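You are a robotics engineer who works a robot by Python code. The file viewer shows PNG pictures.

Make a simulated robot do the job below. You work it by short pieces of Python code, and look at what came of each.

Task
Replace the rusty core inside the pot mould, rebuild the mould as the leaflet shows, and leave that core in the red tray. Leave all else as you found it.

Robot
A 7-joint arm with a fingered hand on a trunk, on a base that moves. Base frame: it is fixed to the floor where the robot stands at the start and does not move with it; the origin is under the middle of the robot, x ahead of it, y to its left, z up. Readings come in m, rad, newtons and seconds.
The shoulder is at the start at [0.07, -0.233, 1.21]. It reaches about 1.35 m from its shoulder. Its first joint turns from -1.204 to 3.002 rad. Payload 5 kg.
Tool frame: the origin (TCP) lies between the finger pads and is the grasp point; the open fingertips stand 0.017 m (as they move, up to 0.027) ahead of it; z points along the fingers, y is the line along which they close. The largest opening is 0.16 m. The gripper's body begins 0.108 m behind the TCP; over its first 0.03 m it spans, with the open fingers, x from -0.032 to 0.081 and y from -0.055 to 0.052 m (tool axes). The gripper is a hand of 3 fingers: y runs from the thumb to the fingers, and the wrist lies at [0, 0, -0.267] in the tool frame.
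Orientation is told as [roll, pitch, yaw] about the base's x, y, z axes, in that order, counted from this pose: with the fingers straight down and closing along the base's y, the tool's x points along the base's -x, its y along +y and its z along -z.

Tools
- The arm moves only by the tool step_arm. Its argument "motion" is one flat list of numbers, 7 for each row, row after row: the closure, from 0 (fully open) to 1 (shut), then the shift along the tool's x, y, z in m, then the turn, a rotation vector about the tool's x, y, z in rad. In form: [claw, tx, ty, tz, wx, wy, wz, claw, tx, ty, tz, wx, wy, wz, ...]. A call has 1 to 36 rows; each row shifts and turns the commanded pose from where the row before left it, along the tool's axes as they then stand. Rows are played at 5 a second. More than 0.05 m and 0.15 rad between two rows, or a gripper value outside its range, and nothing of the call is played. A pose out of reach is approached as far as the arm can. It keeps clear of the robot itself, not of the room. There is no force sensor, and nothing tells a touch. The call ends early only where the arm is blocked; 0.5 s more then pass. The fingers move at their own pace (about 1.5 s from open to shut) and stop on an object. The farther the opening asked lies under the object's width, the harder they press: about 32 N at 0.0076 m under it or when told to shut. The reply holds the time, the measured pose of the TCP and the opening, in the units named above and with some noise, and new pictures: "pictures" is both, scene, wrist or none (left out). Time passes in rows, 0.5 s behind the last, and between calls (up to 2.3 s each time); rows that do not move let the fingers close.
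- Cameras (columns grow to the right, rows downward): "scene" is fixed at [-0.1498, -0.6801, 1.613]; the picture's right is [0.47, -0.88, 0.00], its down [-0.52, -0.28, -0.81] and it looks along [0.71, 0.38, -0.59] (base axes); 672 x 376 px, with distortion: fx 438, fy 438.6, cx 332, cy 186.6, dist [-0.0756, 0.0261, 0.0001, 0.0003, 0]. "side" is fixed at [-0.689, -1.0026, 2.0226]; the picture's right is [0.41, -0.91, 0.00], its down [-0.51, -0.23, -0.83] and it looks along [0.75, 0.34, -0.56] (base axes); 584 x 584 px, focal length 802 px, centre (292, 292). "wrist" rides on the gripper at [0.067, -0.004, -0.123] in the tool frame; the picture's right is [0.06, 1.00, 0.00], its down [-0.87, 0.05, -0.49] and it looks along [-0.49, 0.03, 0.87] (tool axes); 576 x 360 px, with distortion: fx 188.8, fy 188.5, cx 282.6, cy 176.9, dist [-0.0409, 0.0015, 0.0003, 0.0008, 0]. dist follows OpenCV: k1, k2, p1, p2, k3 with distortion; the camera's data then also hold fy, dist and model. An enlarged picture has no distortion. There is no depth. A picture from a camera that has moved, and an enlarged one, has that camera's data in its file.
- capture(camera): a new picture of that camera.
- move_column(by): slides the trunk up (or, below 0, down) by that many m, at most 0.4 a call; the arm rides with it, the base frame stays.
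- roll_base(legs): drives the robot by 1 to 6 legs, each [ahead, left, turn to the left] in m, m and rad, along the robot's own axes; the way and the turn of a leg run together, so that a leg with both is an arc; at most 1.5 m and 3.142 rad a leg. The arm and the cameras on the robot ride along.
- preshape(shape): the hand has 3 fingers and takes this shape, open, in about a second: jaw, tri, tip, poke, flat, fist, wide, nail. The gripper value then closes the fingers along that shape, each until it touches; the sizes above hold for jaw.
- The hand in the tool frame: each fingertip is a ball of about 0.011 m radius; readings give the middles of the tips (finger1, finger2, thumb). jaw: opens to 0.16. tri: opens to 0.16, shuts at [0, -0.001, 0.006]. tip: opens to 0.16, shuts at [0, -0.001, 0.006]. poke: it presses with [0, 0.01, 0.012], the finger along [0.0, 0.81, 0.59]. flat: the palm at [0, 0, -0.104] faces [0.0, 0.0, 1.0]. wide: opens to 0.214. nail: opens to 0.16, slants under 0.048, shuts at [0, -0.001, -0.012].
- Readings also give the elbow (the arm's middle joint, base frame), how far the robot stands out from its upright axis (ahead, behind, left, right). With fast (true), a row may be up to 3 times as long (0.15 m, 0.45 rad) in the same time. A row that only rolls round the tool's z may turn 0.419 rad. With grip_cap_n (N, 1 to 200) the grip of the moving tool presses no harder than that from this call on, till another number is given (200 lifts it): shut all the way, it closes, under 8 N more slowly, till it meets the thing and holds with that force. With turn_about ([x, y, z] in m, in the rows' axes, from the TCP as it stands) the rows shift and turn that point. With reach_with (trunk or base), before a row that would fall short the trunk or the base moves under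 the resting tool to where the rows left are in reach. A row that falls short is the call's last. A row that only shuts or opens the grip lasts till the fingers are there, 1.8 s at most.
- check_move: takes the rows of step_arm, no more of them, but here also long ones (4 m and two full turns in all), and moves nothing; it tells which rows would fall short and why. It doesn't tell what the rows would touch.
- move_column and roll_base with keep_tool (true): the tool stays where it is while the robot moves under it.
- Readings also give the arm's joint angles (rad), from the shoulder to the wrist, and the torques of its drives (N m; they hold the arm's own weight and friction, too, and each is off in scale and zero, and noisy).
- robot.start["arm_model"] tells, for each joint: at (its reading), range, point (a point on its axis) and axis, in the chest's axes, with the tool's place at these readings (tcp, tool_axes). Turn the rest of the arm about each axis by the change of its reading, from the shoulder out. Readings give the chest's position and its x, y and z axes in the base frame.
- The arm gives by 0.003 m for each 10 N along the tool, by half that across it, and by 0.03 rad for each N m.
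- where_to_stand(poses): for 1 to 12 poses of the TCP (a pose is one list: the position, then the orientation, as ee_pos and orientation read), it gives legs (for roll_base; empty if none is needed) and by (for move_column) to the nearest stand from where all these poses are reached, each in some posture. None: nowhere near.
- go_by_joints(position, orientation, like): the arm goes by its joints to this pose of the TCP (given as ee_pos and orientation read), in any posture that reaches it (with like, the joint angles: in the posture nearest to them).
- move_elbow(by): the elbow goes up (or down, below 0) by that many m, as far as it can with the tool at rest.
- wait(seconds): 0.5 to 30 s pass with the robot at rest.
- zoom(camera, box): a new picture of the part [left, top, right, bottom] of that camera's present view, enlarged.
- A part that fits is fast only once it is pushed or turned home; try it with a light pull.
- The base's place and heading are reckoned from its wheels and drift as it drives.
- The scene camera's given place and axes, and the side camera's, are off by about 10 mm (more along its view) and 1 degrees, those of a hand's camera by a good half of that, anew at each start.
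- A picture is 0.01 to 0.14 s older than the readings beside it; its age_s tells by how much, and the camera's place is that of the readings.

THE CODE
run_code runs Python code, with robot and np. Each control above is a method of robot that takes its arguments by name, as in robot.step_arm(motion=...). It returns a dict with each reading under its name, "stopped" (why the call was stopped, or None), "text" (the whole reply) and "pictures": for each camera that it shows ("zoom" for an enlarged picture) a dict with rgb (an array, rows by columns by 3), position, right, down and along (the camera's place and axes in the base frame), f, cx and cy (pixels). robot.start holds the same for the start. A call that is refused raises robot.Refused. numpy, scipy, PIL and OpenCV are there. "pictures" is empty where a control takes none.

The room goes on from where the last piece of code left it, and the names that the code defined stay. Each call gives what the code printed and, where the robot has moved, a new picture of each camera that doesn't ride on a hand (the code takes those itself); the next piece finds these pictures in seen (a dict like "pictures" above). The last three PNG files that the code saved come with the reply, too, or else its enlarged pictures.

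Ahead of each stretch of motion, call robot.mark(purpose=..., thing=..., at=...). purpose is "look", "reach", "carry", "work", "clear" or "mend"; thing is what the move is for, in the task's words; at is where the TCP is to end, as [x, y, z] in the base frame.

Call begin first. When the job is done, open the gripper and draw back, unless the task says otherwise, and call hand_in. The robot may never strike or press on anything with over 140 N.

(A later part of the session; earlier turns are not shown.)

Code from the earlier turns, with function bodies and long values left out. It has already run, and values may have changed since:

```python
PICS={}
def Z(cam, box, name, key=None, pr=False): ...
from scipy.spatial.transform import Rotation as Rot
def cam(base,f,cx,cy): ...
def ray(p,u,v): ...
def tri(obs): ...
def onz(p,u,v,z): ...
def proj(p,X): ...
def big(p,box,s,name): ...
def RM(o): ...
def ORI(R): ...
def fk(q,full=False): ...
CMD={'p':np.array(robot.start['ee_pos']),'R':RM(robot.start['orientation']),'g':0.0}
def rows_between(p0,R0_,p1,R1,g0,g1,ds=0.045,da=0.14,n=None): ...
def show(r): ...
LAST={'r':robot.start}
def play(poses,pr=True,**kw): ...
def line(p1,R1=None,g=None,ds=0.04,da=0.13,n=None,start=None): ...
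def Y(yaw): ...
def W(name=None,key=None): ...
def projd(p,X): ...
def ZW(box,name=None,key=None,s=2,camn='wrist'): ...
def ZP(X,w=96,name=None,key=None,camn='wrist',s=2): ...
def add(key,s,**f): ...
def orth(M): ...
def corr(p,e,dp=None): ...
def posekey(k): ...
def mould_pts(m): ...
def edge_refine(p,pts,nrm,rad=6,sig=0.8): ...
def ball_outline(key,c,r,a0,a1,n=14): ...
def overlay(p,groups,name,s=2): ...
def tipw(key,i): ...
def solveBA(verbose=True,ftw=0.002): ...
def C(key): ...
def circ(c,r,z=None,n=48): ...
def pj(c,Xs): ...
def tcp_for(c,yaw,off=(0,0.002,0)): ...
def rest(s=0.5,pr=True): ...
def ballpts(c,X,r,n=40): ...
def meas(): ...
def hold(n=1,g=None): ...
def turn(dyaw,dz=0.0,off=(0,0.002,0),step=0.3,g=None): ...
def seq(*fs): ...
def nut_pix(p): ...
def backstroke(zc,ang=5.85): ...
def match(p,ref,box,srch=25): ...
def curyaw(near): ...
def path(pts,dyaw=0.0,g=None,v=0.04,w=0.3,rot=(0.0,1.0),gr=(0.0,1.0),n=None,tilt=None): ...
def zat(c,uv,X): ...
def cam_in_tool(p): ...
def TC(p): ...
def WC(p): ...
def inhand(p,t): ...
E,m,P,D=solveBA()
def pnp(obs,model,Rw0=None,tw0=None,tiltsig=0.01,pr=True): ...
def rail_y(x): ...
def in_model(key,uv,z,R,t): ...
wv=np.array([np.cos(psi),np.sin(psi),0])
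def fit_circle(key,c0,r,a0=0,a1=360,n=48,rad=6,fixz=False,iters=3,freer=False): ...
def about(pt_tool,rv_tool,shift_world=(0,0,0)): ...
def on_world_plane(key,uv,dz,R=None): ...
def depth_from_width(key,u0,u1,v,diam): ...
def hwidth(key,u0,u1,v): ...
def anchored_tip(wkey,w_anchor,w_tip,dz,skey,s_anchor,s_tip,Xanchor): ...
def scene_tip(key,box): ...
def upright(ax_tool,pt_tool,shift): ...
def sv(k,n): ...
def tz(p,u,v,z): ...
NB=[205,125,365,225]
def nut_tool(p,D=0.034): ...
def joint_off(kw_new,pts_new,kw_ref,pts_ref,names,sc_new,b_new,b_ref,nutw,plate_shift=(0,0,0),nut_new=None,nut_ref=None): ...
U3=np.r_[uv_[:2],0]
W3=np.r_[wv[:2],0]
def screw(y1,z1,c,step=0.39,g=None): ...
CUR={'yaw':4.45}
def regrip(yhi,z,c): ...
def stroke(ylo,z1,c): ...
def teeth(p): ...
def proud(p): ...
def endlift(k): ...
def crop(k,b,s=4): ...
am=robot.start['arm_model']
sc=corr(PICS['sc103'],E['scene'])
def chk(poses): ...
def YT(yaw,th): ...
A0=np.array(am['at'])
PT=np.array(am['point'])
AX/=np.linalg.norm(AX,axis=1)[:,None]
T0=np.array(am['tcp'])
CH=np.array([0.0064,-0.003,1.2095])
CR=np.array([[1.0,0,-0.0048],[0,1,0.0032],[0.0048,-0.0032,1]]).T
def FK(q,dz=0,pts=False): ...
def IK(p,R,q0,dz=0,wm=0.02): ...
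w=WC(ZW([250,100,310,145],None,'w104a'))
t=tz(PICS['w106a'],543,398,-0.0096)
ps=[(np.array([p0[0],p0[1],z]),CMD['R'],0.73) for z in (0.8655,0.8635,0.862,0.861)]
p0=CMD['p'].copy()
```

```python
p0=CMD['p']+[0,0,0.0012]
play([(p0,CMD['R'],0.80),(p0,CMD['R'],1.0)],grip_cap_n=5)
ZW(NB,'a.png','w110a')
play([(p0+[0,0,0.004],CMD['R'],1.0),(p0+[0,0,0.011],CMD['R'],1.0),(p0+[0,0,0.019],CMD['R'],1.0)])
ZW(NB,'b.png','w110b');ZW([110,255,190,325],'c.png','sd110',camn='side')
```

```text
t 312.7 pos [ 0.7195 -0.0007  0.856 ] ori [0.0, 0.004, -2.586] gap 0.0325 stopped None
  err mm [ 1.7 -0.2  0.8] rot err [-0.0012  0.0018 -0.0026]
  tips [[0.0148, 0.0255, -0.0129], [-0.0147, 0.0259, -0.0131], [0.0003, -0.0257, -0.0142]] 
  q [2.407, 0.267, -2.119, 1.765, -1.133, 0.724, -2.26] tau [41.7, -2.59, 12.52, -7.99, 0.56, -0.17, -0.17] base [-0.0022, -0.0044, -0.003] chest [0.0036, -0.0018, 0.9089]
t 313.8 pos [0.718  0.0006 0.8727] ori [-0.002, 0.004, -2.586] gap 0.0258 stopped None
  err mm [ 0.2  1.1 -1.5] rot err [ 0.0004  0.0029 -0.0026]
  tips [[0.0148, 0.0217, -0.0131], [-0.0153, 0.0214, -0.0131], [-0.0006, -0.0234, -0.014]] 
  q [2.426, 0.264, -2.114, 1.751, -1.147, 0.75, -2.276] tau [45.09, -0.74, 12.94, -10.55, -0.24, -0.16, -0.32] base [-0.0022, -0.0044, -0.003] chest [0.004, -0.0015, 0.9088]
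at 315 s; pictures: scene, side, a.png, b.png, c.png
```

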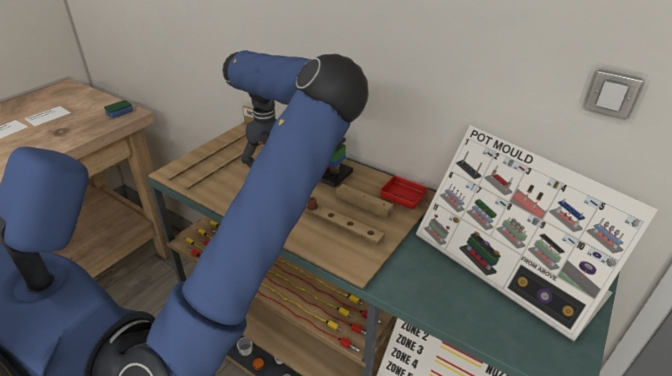

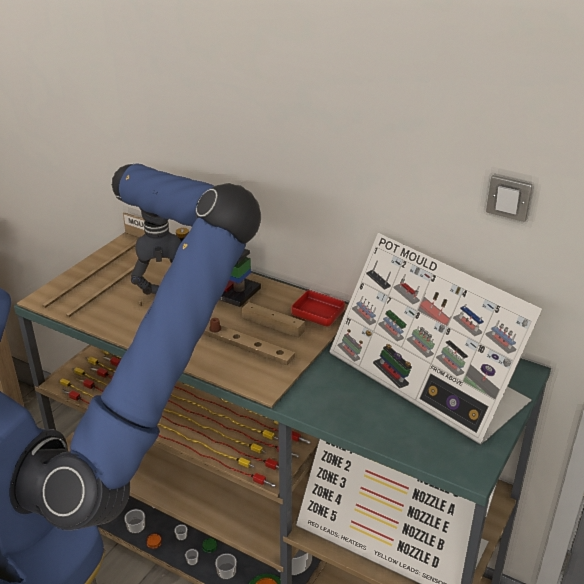

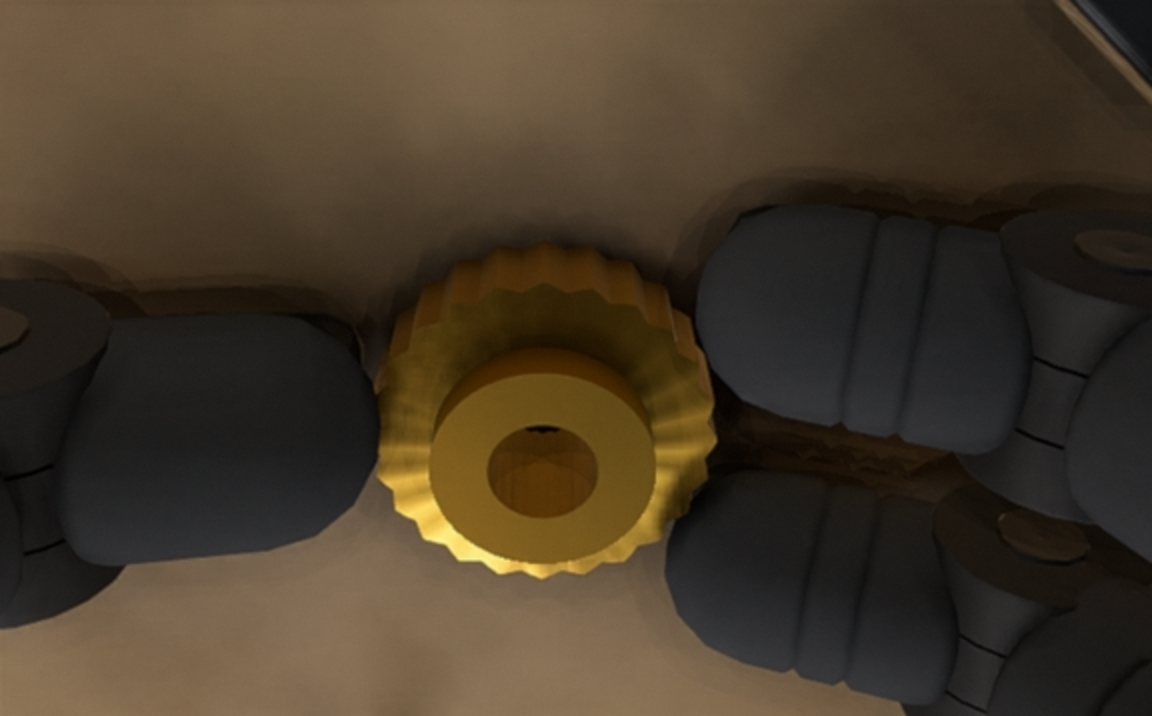

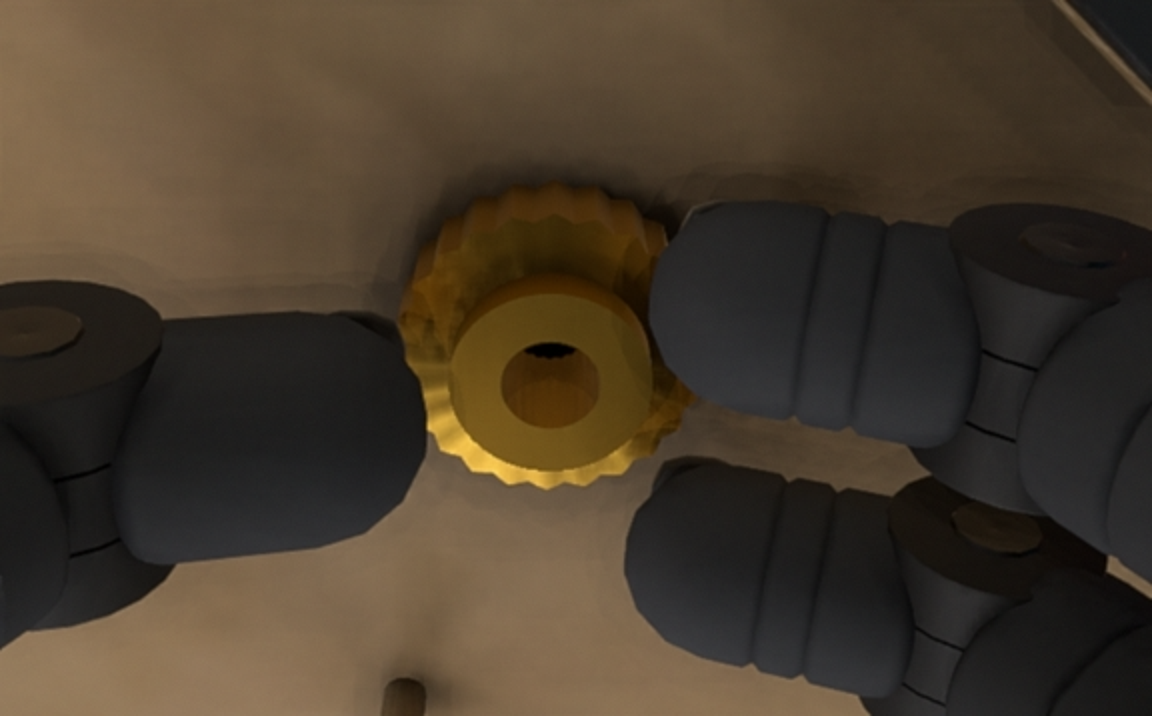

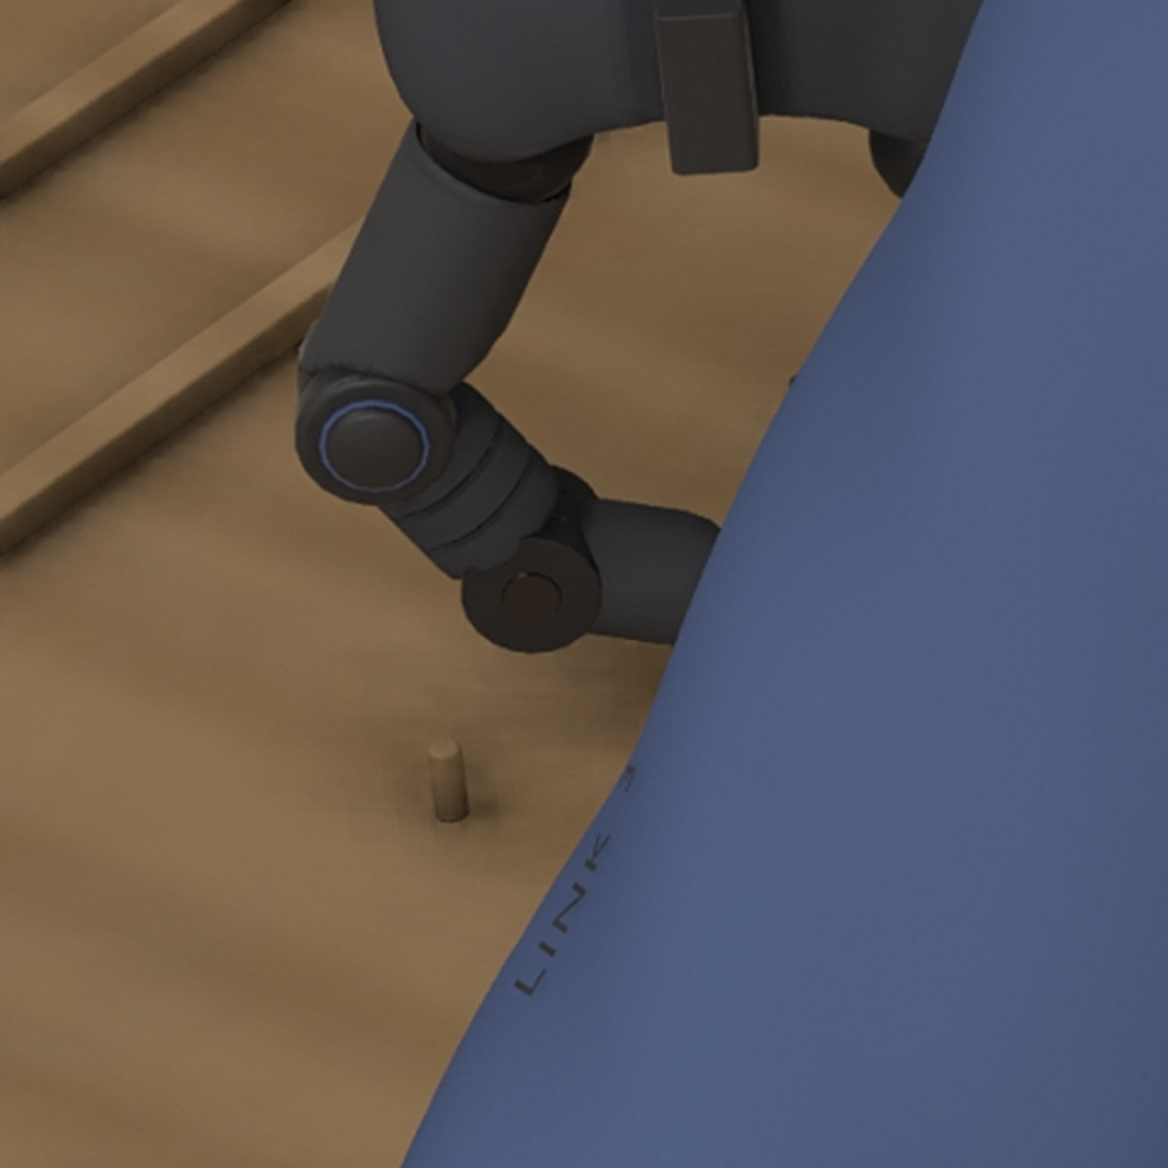

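```python
t=tz(PICS['w110b'],550,385,0.8727-0.877);print('nut in tool',t)
pc=CMD['p']+CMD['R']@np.array([t[0],t[1]-0.0015,0])
R1=CMD['R']@Rot.from_rotvec([-0.02,0,0]).as_matrix()
ps=[(CMD['p'],CMD['R'],0.77)]+[(np.array([pc[0],pc[1],z]),R1,0.78) for z in (0.870,0.864,0.860,0.8575,0.8566)]
play(ps,grip_cap_n=8)
play(hold(3,1.0),grip_cap_n=8)
ZW(NB,'a.png','w111a')
```

```text
nut in tool [-0.0004  0.0018 -0.0043]
t 316.6 pos [ 0.7174 -0.0012  0.8574] ori [0.017, 0.002, -2.586] gap 0.0361 stopped None
  err mm [-0.2 -0.3  0.8] rot err [ 0.0002  0.0051 -0.0027]
  tips [[0.0153, 0.0276, -0.0112], [-0.0145, 0.028, -0.0118], [-0.0003, -0.0296, -0.0139]] 
  q [2.412, 0.26, -2.117, 1.768, -1.143, 0.719, -2.26] tau [41.95, -1.52, 11.11, -8.75, -0.55, -0.05, -0.25] base [-0.0022, -0.0044, -0.003] chest [0.0038, -0.0015, 0.909]
t 317.7 pos [ 0.7174 -0.0013  0.8569] ori [0.017, 0.002, -2.586] gap 0.0255 stopped None
  err mm [-0.2 -0.4  0.3] rot err [ 0.0002  0.0051 -0.0027]
  tips [[0.0151, 0.0211, -0.0117], [-0.0145, 0.0217, -0.0121], [-0.0002, -0.0264, -0.0143]] 
  q [2.412, 0.26, -2.117, 1.768, -1.143, 0.719, -2.26] tau [42.77, -0.91, 12.15, -8.22, -0.5, -0.58, -0.14] base [-0.0022, -0.0044, -0.003] chest [0.0038, -0.0015, 0.9089]
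at 318 s; pictures: scene, side, a.png
```

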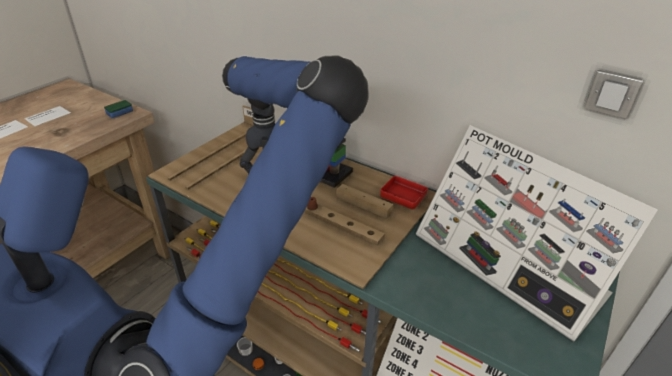

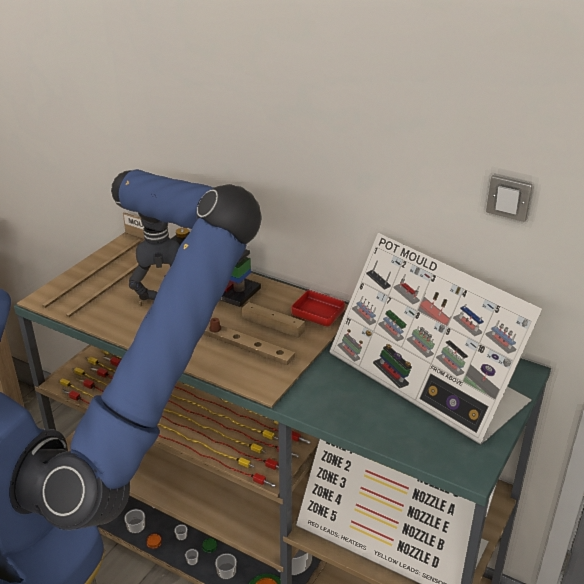

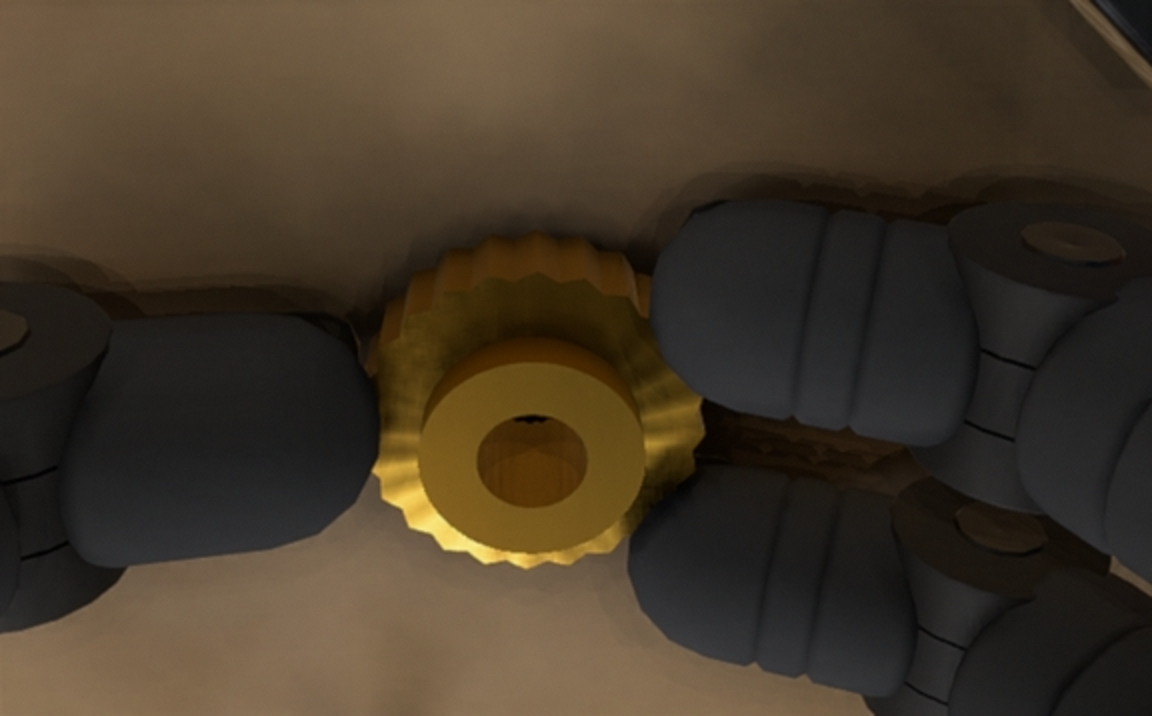

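```python
p0=CMD['p'].copy()
play([(p0+[0,0,dz],CMD['R'],1.0) for dz in (0.003,0.009,0.016)],grip_cap_n=6)
ZW(NB,'a.png','w112a')
print(match(PICS['w112a'],PICS['w111a'],(215,170,320,280),srch=30))
```

```text
t 318.8 pos [ 0.7181 -0.0011  0.8716] ori [0.019, -0.001, -2.587] gap 0.0237 stopped None
  err mm [ 0.5 -0.2 -1. ] rot err [-0.003   0.0066 -0.0037]
  tips [[0.0151, 0.0211, -0.0117], [-0.0157, 0.021, -0.0124], [-0.0002, -0.0264, -0.0143]] 
  q [2.428, 0.257, -2.117, 1.754, -1.157, 0.74, -2.276] tau [45.72, -0.86, 12.83, -10.46, -0.19, -0.23, -0.22] base [-0.0022, -0.0044, -0.003] chest [0.0031, -0.0023, 0.9101]
(array([ 0.3475, -2.4485]), 0.9860838651657104)
at 319 s; pictures: scene, side, a.png
```

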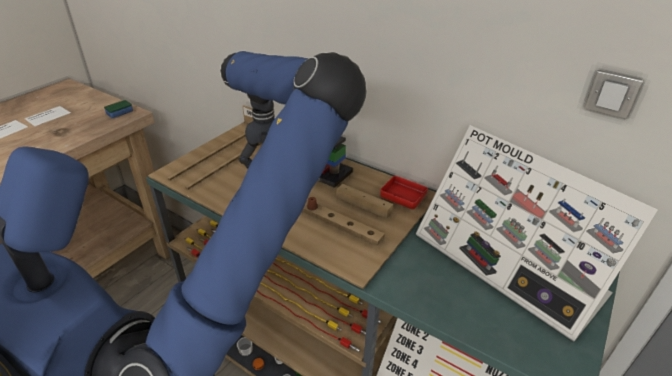

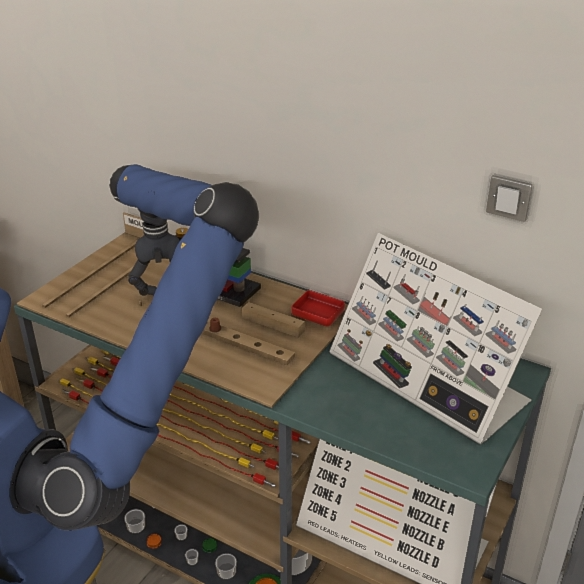

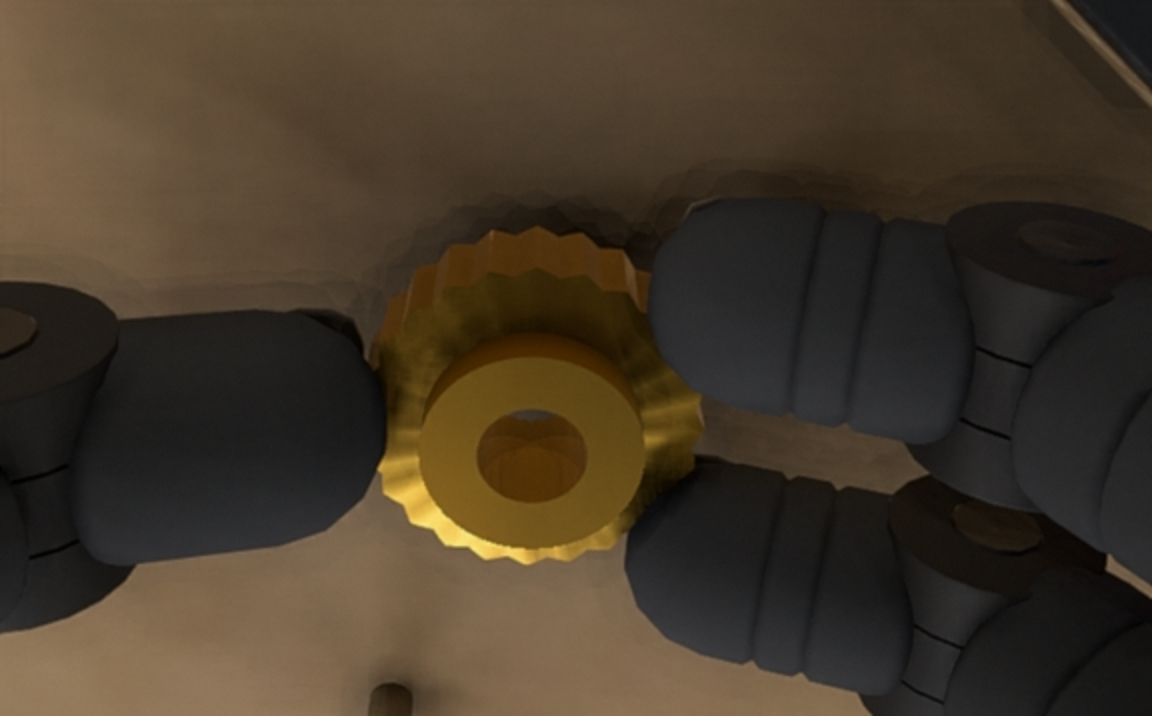

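```python
S=np.array([0.743,0.0544,0.0]);HD=3.06
from scipy.spatial.transform import Slerp
def tiltpath(n,zend,th1):
    p0=CMD['p'].copy();R0=CMD['R'];out=[]
    ease=lambda s:0.35*s+0.65*(3*s*s-2*s**3)
    resid=Rot.from_matrix(Y(3.7).T@R0).as_rotvec()
    for s in np.arange(1,n+1)/n:
        e=ease(s);th=th1*e;yw=3.7+(HD-3.7)*ease(min(1,s/0.8))
        xy=p0[:2]+(S[:2]-p0[:2])*np.array([e**1.5,ease(min(1,s/0.6))])
        z=p0[2]+(zend-p0[2])*min(1,s/0.45)+0.008*np.sin(np.pi*s)
        out.append((np.r_[xy,z],YT(yw,th)@Rot.from_rotvec(resid*(1-e)).as_matrix(),1.0))
    return out
ps=tiltpath(16,0.896,1.40)
print(chk(ps+[(np.r_[S[:2],0.885],ps[-1][1],1.0)])['text'])
HP=np.array([[-0.015,0.021,-0.012],[-0.02,0.045,-0.017],[-0.02,0.063,-0.05],[-0.003,-0.072,-0.05],[-0.003,-0.05,-0.019],[0.02,0.063,-0.05],[0.067,-0.004,-0.123],[-0.02,0.04,-0.108]])
Rp=CMD['R']
for p,R,g in ps:
    X=p+HP@R.T
    print(p.round(3),'step',round(np.linalg.norm(Rot.from_matrix(Rp.T@R).as_rotvec()),3),'lowest',(X[:,2].min()-0.012-0.858).round(4),'max w',((X[:,:2]-m[:2])@wv[:2]).round(3)[[5,6]]);Rp=R
```

```text
every row is in reach
fingertips at the last pose, as now bent (base frame): [[0.733, 0.034, 0.901], [0.728, 0.035, 0.872], [0.732, 0.081, 0.887]]
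[0.718 0.002 0.877] step 0.048 lowest 0.0192 max w [-0.063 -0.068]
[0.718 0.007 0.882] step 0.07 lowest 0.023 max w [-0.067 -0.073]
[0.719 0.013 0.887] step 0.089 lowest 0.0264 max w [-0.072 -0.079]
[0.72  0.021 0.891] step 0.105 lowest 0.0293 max w [-0.079 -0.088]
[0.721 0.028 0.896] step 0.117 lowest 0.0317 max w [-0.087 -0.099]
[0.723 0.036 0.899] step 0.125 lowest 0.0337 max w [-0.095 -0.111]
[0.724 0.043 0.903] step 0.13 lowest 0.0352 max w [-0.103 -0.124]
[0.727 0.049 0.904] step 0.131 lowest 0.0337 max w [-0.112 -0.138]
[0.729 0.053 0.904] step 0.13 lowest 0.0313 max w [-0.12  -0.152]
[0.731 0.054 0.903] step 0.124 lowest 0.0279 max w [-0.126 -0.164]
[0.734 0.054 0.903] step 0.116 lowest 0.0243 max w [-0.131 -0.175]
[0.736 0.054 0.902] step 0.105 lowest 0.0209 max w [-0.135 -0.184]
[0.738 0.054 0.9  ] step 0.09 lowest 0.0176 max w [-0.138 -0.191]
[0.74  0.054 0.899] step 0.075 lowest 0.0145 max w [-0.138 -0.197]
[0.742 0.054 0.898] step 0.059 lowest 0.0117 max w [-0.138 -0.201]
[0.743 0.054 0.896] step 0.041 lowest 0.0093 max w [-0.138 -0.204]
at 319 s; pictures: scene, side
```

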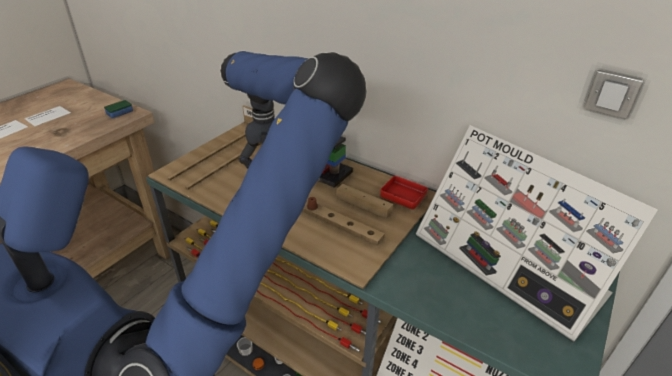

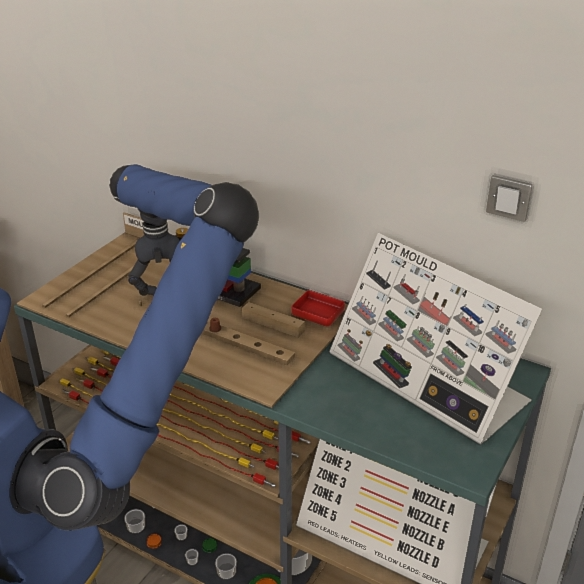

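```python
robot.mark(purpose='mend',thing='right brass nut of the mould (turn it boss down)',at=[0.743,0.0544,0.887])
play(ps);CUR['yaw']=HD
ZW(NB,'a.png','w113a');W('b.png','w113');ZW([95,250,185,340],'c.png','sd113',camn='side')
print(match(PICS['w113a'],PICS['w111a'],(215,170,320,280),srch=30))
```

```text
t 322.5 pos [0.743  0.054  0.8962] ori [-0.004, 1.396, 3.049] gap 0.0238 stopped None
  err mm [ 0.  -0.4  0.2] rot err [ 0.0009  0.0039 -0.0073]
  tips [[0.0151, 0.0211, -0.0117], [-0.0157, 0.021, -0.0124], [-0.0002, -0.0264, -0.0143]] 
  q [2.578, -0.229, -2.267, 2.262, -1.412, -0.6, -0.539] tau [35.64, 15.79, 4.18, -6.28, -3.64, -1.22, -0.2] base [-0.0022, -0.0044, -0.003] chest [0.0041, -0.0019, 0.9101]
(array([  0.6777, -10.351 ]), 0.45352503657341003)
at 322 s; pictures: scene, side, a.png, b.png, c.png
```

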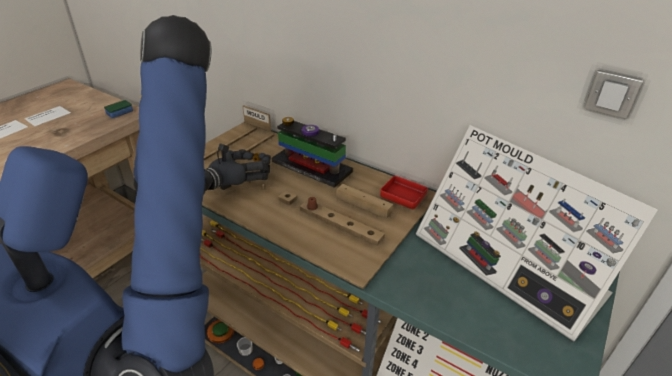

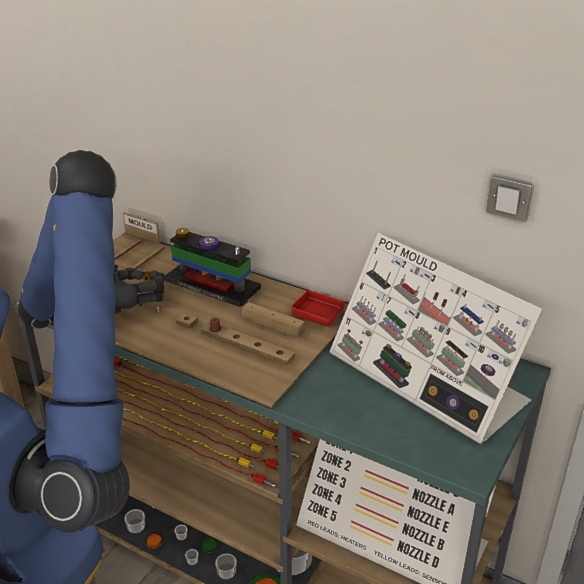

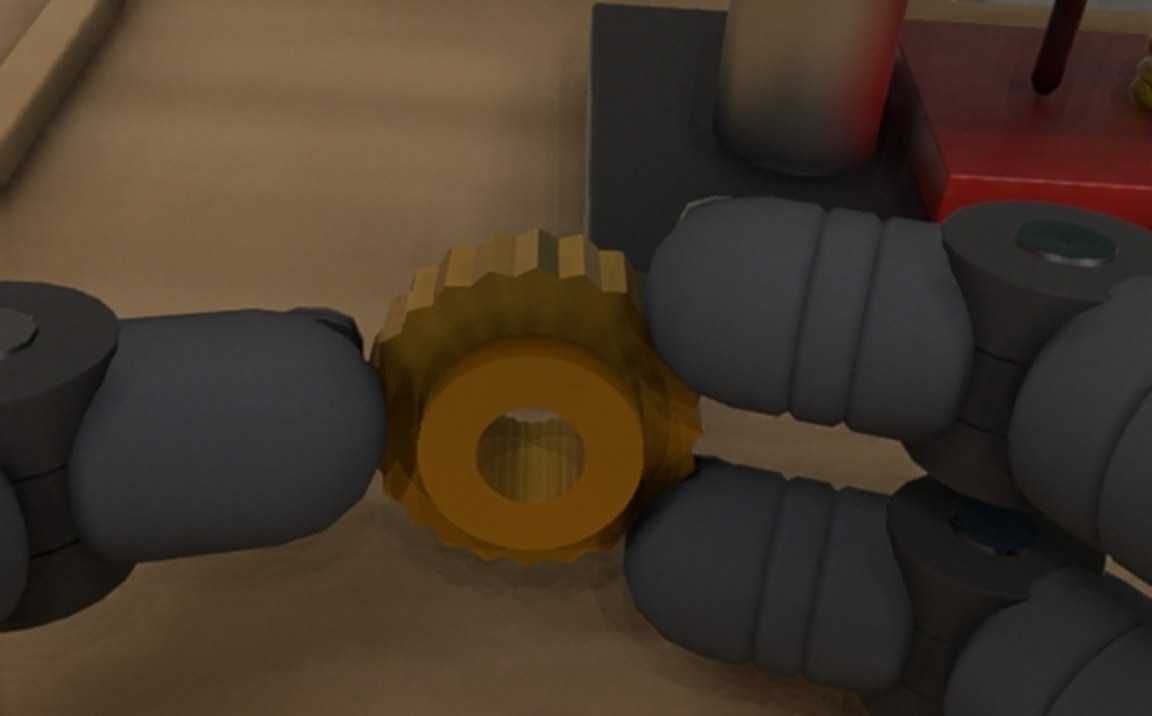

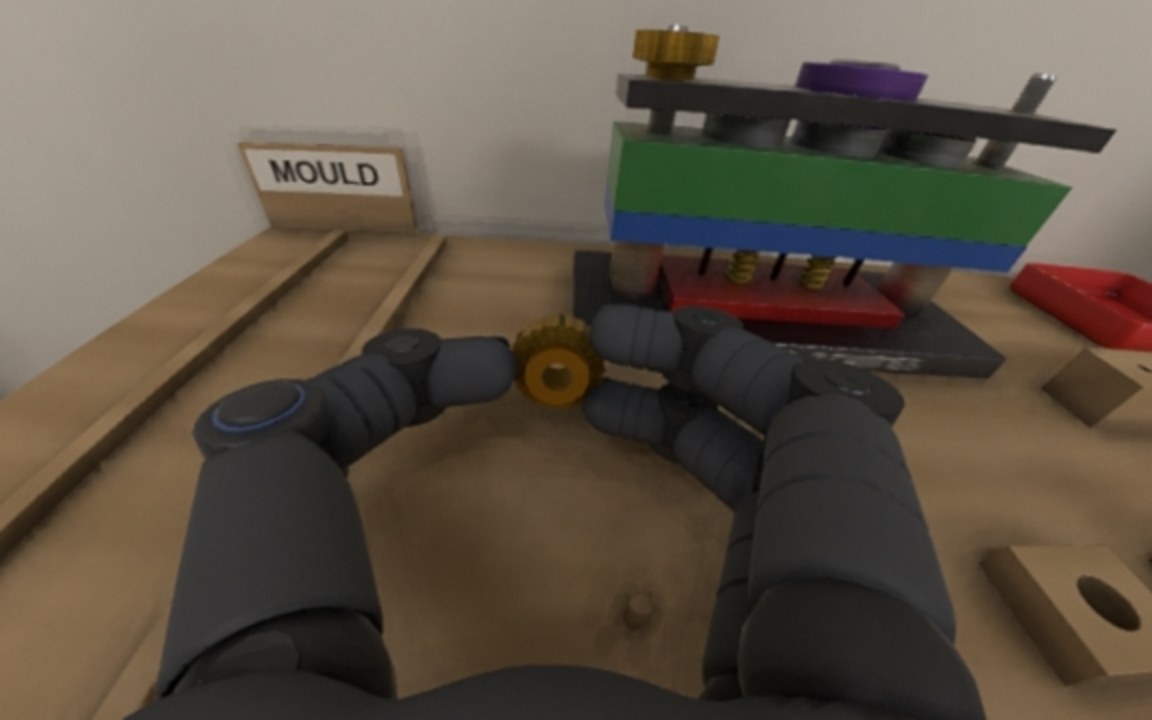

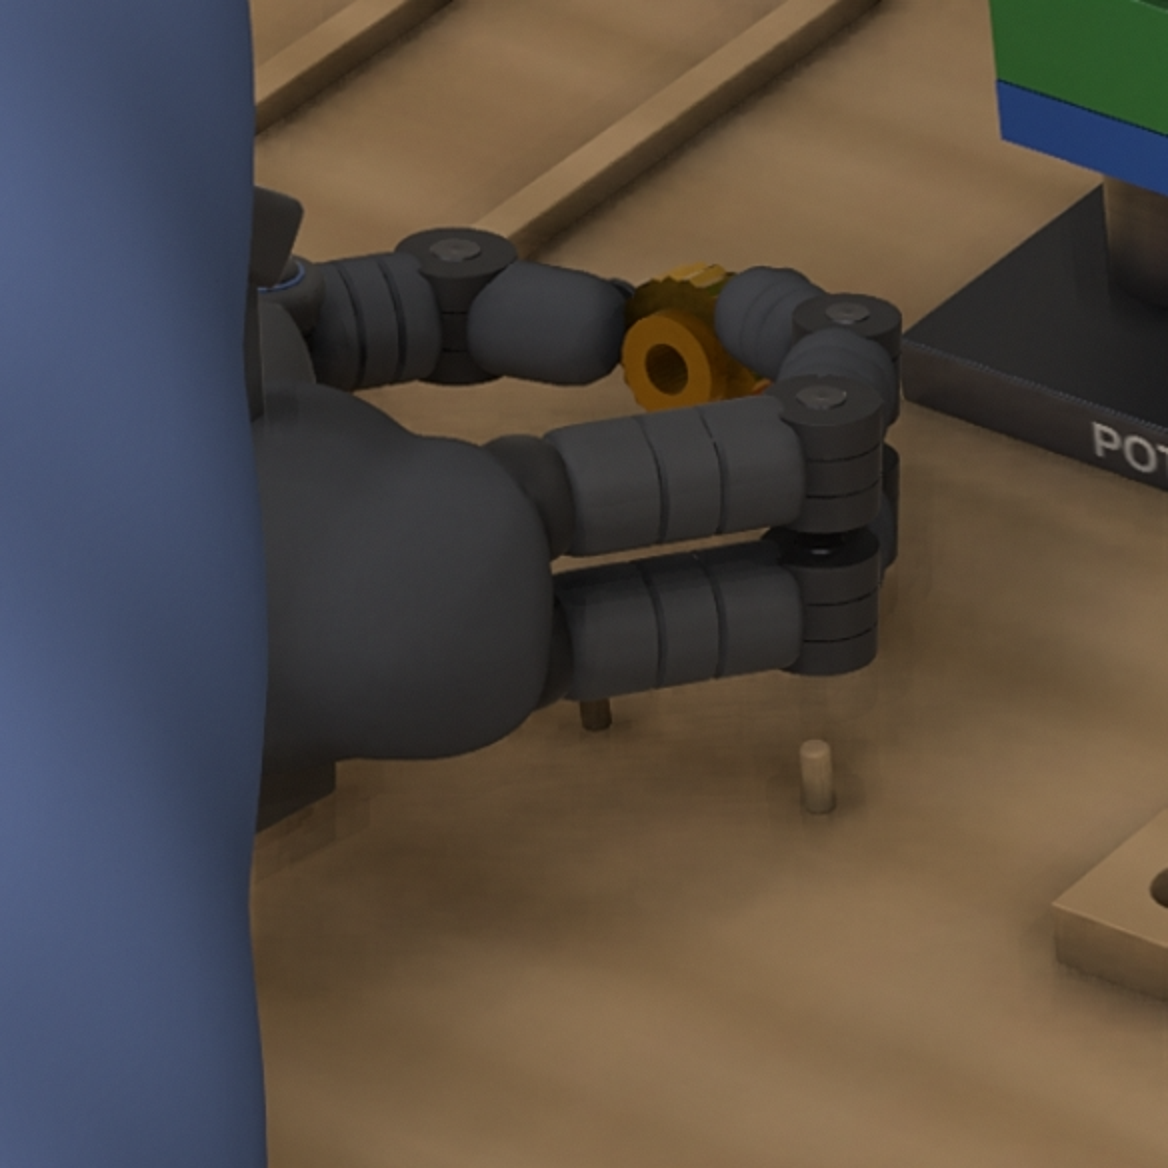

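```python
ZW([290,275,350,325],'a.png','w114a');ZW([215,140,285,190],'b.png','sc114',camn='scene')
print(E.keys())
b=tz(PICS['w113a'],531,456,-0.0185);bw=inhand(PICS['w113a'],b);print(b,bw)
sd=corr(PICS['sd113'],E['side']) if 'side' in E else PICS['sd113']
print('side: boss predicted',proj(sd,bw)*2,'seen (666,368); peg2',proj(sd,P['peg2'])*2,'seen (815,748)')
sc=corr(PICS['sc114'],E['scene']);print('scene boss predicted',proj(sc,bw)*2,'peg2',proj(sc,P['peg2'])*2)
w=WC(PICS['w114a']);print('wrist peg1 predicted',proj(w,P['peg1'])*2,'1mm lower',proj(w,P['peg1']-[0,0,.001])*2);w=WC(PICS['w113a']);print('base corner',proj(w,P['b_bl'])*2,proj(w,P['b_bl']-[0,0,.001])*2,'seen (592,5)')
```

```text
dict_keys(['wrist', 'scene', 'side'])
[-0.0003 -0.0001 -0.0185] [0.7248 0.0557 0.8993]
Traceback (most recent call last):
  File "code148", line 4, in <module>
    sd=corr(PICS['sd113'],E['side']) if 'side' in E else PICS['sd113']
       ~~~~^^^^^^^^^^^^^^^^^^^^^^^^^
  File "code14", line 29, in corr
    R=orth(CR(p));q=dict(p)
           ~~^^^
TypeError: 'numpy.ndarray' object is not callable
at 322 s; pictures: a.png, b.png
```

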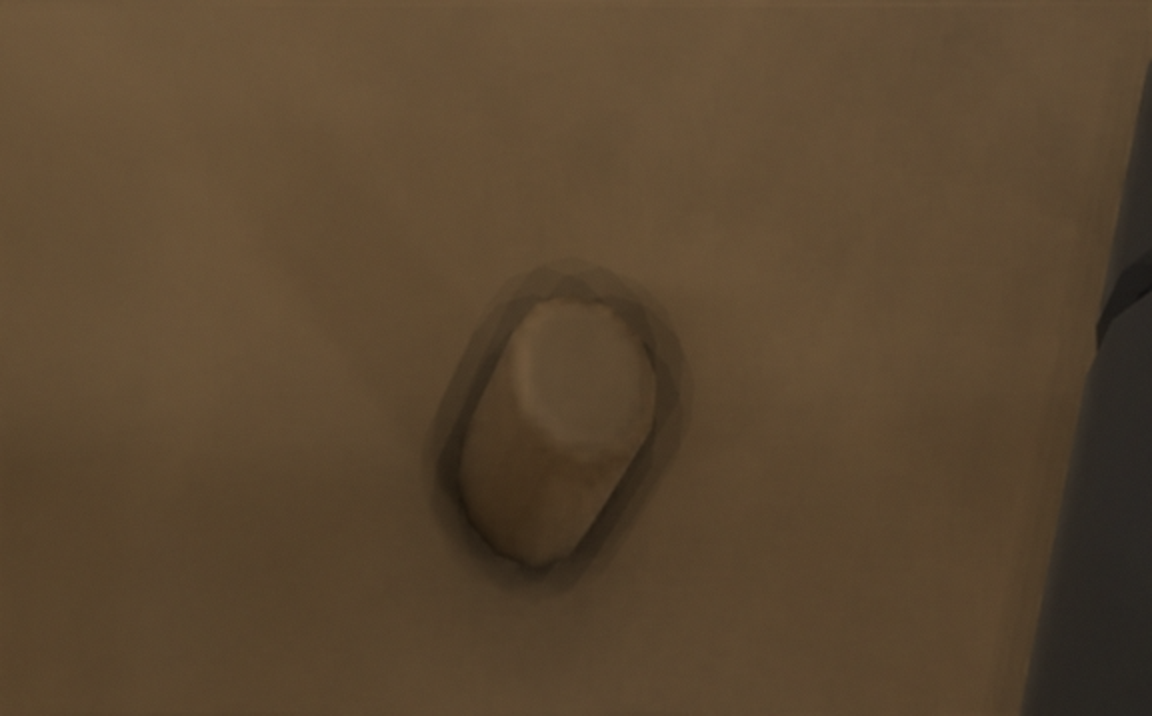

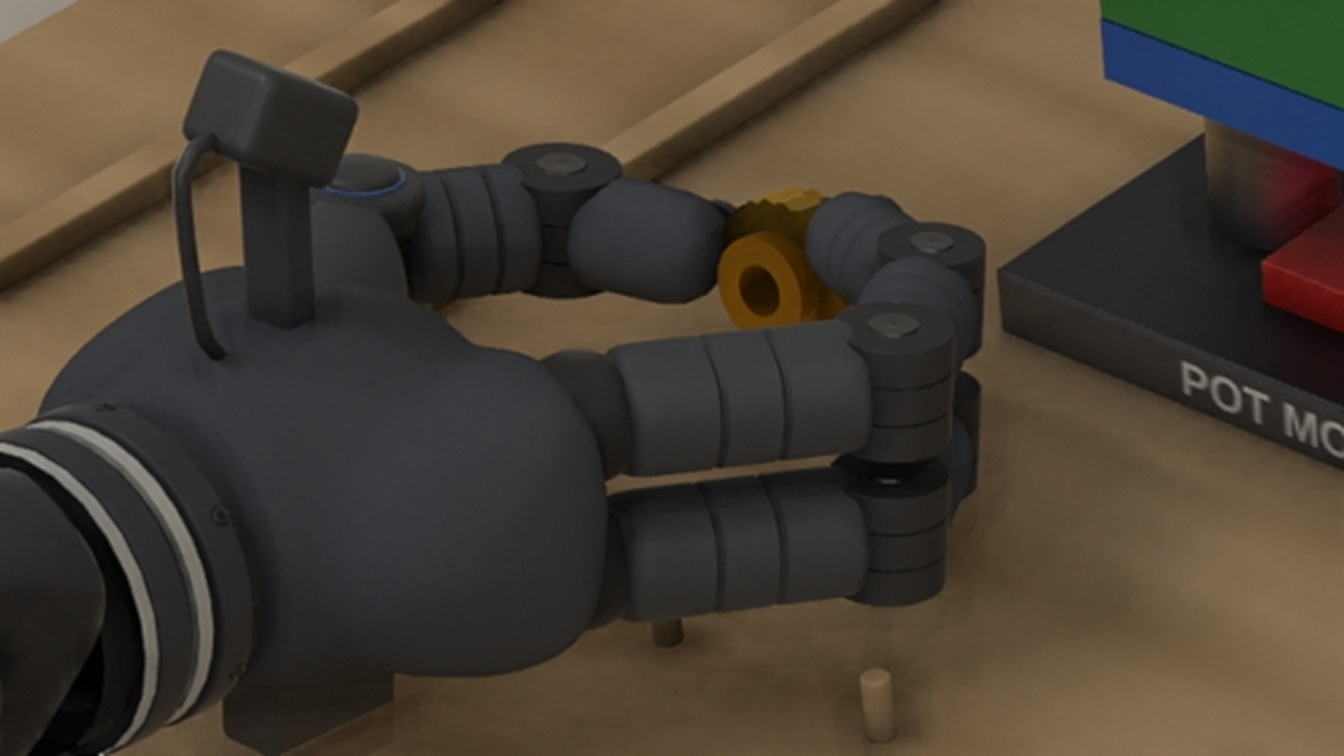

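```python
CHR=CR.copy()
def FK(q,dz=0,pts=False):
    R=np.eye(3);t=np.zeros(3);J=[]
    for i in range(7):
        J.append(R@PT[i]+t)
        Ri=Rot.from_rotvec(AX[i]*(q[i]-A0[i])).as_matrix();t=R@(PT[i]-Ri@PT[i])+t;R=R@Ri
    ch=CH+[0,0,dz];p=CHR@(R@T0+t)+ch;Rr=CHR@R@np.array(am['tool_axes']).T
    return (p,Rr,np.array(J)@CHR.T+ch) if pts else (p,Rr)
def CR(p): return np.array([p['right'],p['down'],p['along']]).T
sd=corr(PICS['sd113'],E['side'])
print('side: boss predicted',proj(sd,bw)*2,'seen (666,368); peg2',proj(sd,P['peg2'])*2,'seen (815,748)')
sc=corr(PICS['sc114'],E['scene']);print('scene boss predicted',proj(sc,bw)*2,'seen (759,288) peg2',proj(sc,P['peg2'])*2,'seen (876,677)')
wc=WC(PICS['w114a']);print('wrist peg1 predicted',proj(wc,P['peg1'])*2,'1mm lower',proj(wc,P['peg1']-[0,0,.001])*2,'seen (585,372)');wc=WC(PICS['w113a']);print('base corner',proj(wc,P['b_bl'])*2,proj(wc,P['b_bl']-[0,0,.001])*2,'seen (592,5)')
st=PICS['w113a']['state'];Rt=RM(st['orientation']);pt=np.array(st['ee_pos'])
def on_tool_y(cam,u,v,y):
    o,d=ray(cam,u/2,v/2);o=Rt.T@(o-pt);d=Rt.T@d;X=o+d*(y-o[1])/d[1];return X.round(4),(pt+Rt@X).round(4)
print('block',on_tool_y(sc,393,705,0.0065),on_tool_y(sc,275,755,0.0065),on_tool_y(sc,224,735,-0.0065))
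print('stalk foot',on_tool_y(sc,290,326,0.003),on_tool_y(sc,313,315,0.003))
```

```text
side: boss predicted [659.4334 381.1618] seen (666,368); peg2 [815.7164 748.6183] seen (815,748)
scene boss predicted [749.8665 301.2083] seen (759,288) peg2 [875.4441 678.0365] seen (876,677)
wrist peg1 predicted [579.6447 287.9535] 1mm lower [575.0946 296.8005] seen (585,372)
base corner [592.0448  -9.3363] [591.6973  -4.6205] seen (592,5)
block (array([-0.0487,  0.0065, -0.1238]), array([0.6123, 0.0591, 0.8706])) (array([-0.0477,  0.0065, -0.1543]), array([0.5826, 0.0617, 0.8771])) (array([-0.0484, -0.0065, -0.1544]), array([0.5836, 0.0747, 0.8764]))
stalk foot (array([ 0.036 ,  0.003 , -0.1466]), array([0.6056, 0.0632, 0.958 ])) (array([ 0.0363,  0.003 , -0.1409]), array([0.6112, 0.0627, 0.9573]))
at 322 s; pictures: none, as the robot has not moved
```

```python
Rrel=YT(HD,1.344)@Rot.from_rotvec([0,0,-0.11]).as_matrix()
S1=np.array([0.758,0.0535,0.8820])
down=line(S1,Rrel,1.0,n=5)
dirb=-W3+0.13*U3
def retreat(S1):
    out=[]
    for tr,up,g,dth in [(0.022,0,1.0,0),(0.048,0.002,0.6,0),(0.068,0.016,0.6,-0.04),(0.078,0.034,0.6,-0.11),(0.082,0.046,0.6,-0.18)]:
        out.append((S1+dirb*tr+[0,0,up],YT(HD,1.344+dth)@Rot.from_rotvec([0,0,-0.11]).as_matrix(),g))
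    return out
print(chk(down+retreat(S1))['text'])
play(down)
ZW(NB,'a.png','w115a');ZW([215,140,285,190],'b.png','sc115',camn='scene');W('c.png','w115')
```

```text
every row is in reach
fingertips at the last pose, as now bent (base frame): [[0.673, 0.054, 0.948], [0.66, 0.052, 0.92], [0.667, 0.1, 0.93]]
t 323.9 pos [0.7593 0.0541 0.8797] ori [0.425, 1.315, -2.792] gap 0.0238 stopped None
  err mm [ 1.3  0.6 -2.3] rot err [ 0.0027  0.0055 -0.0079]
  tips [[0.0151, 0.0211, -0.0117], [-0.0157, 0.021, -0.0124], [-0.0002, -0.0264, -0.0143]] 
  q [2.567, -0.197, -2.283, 2.231, -1.326, -0.585, -0.744] tau [35.64, 11.68, 6.26, -6.18, -3.0, -1.35, -0.19] base [-0.0022, -0.0044, -0.003] chest [0.0027, 0.0004, 0.9082]
at 324 s; pictures: scene, side, a.png, b.png, c.png
```

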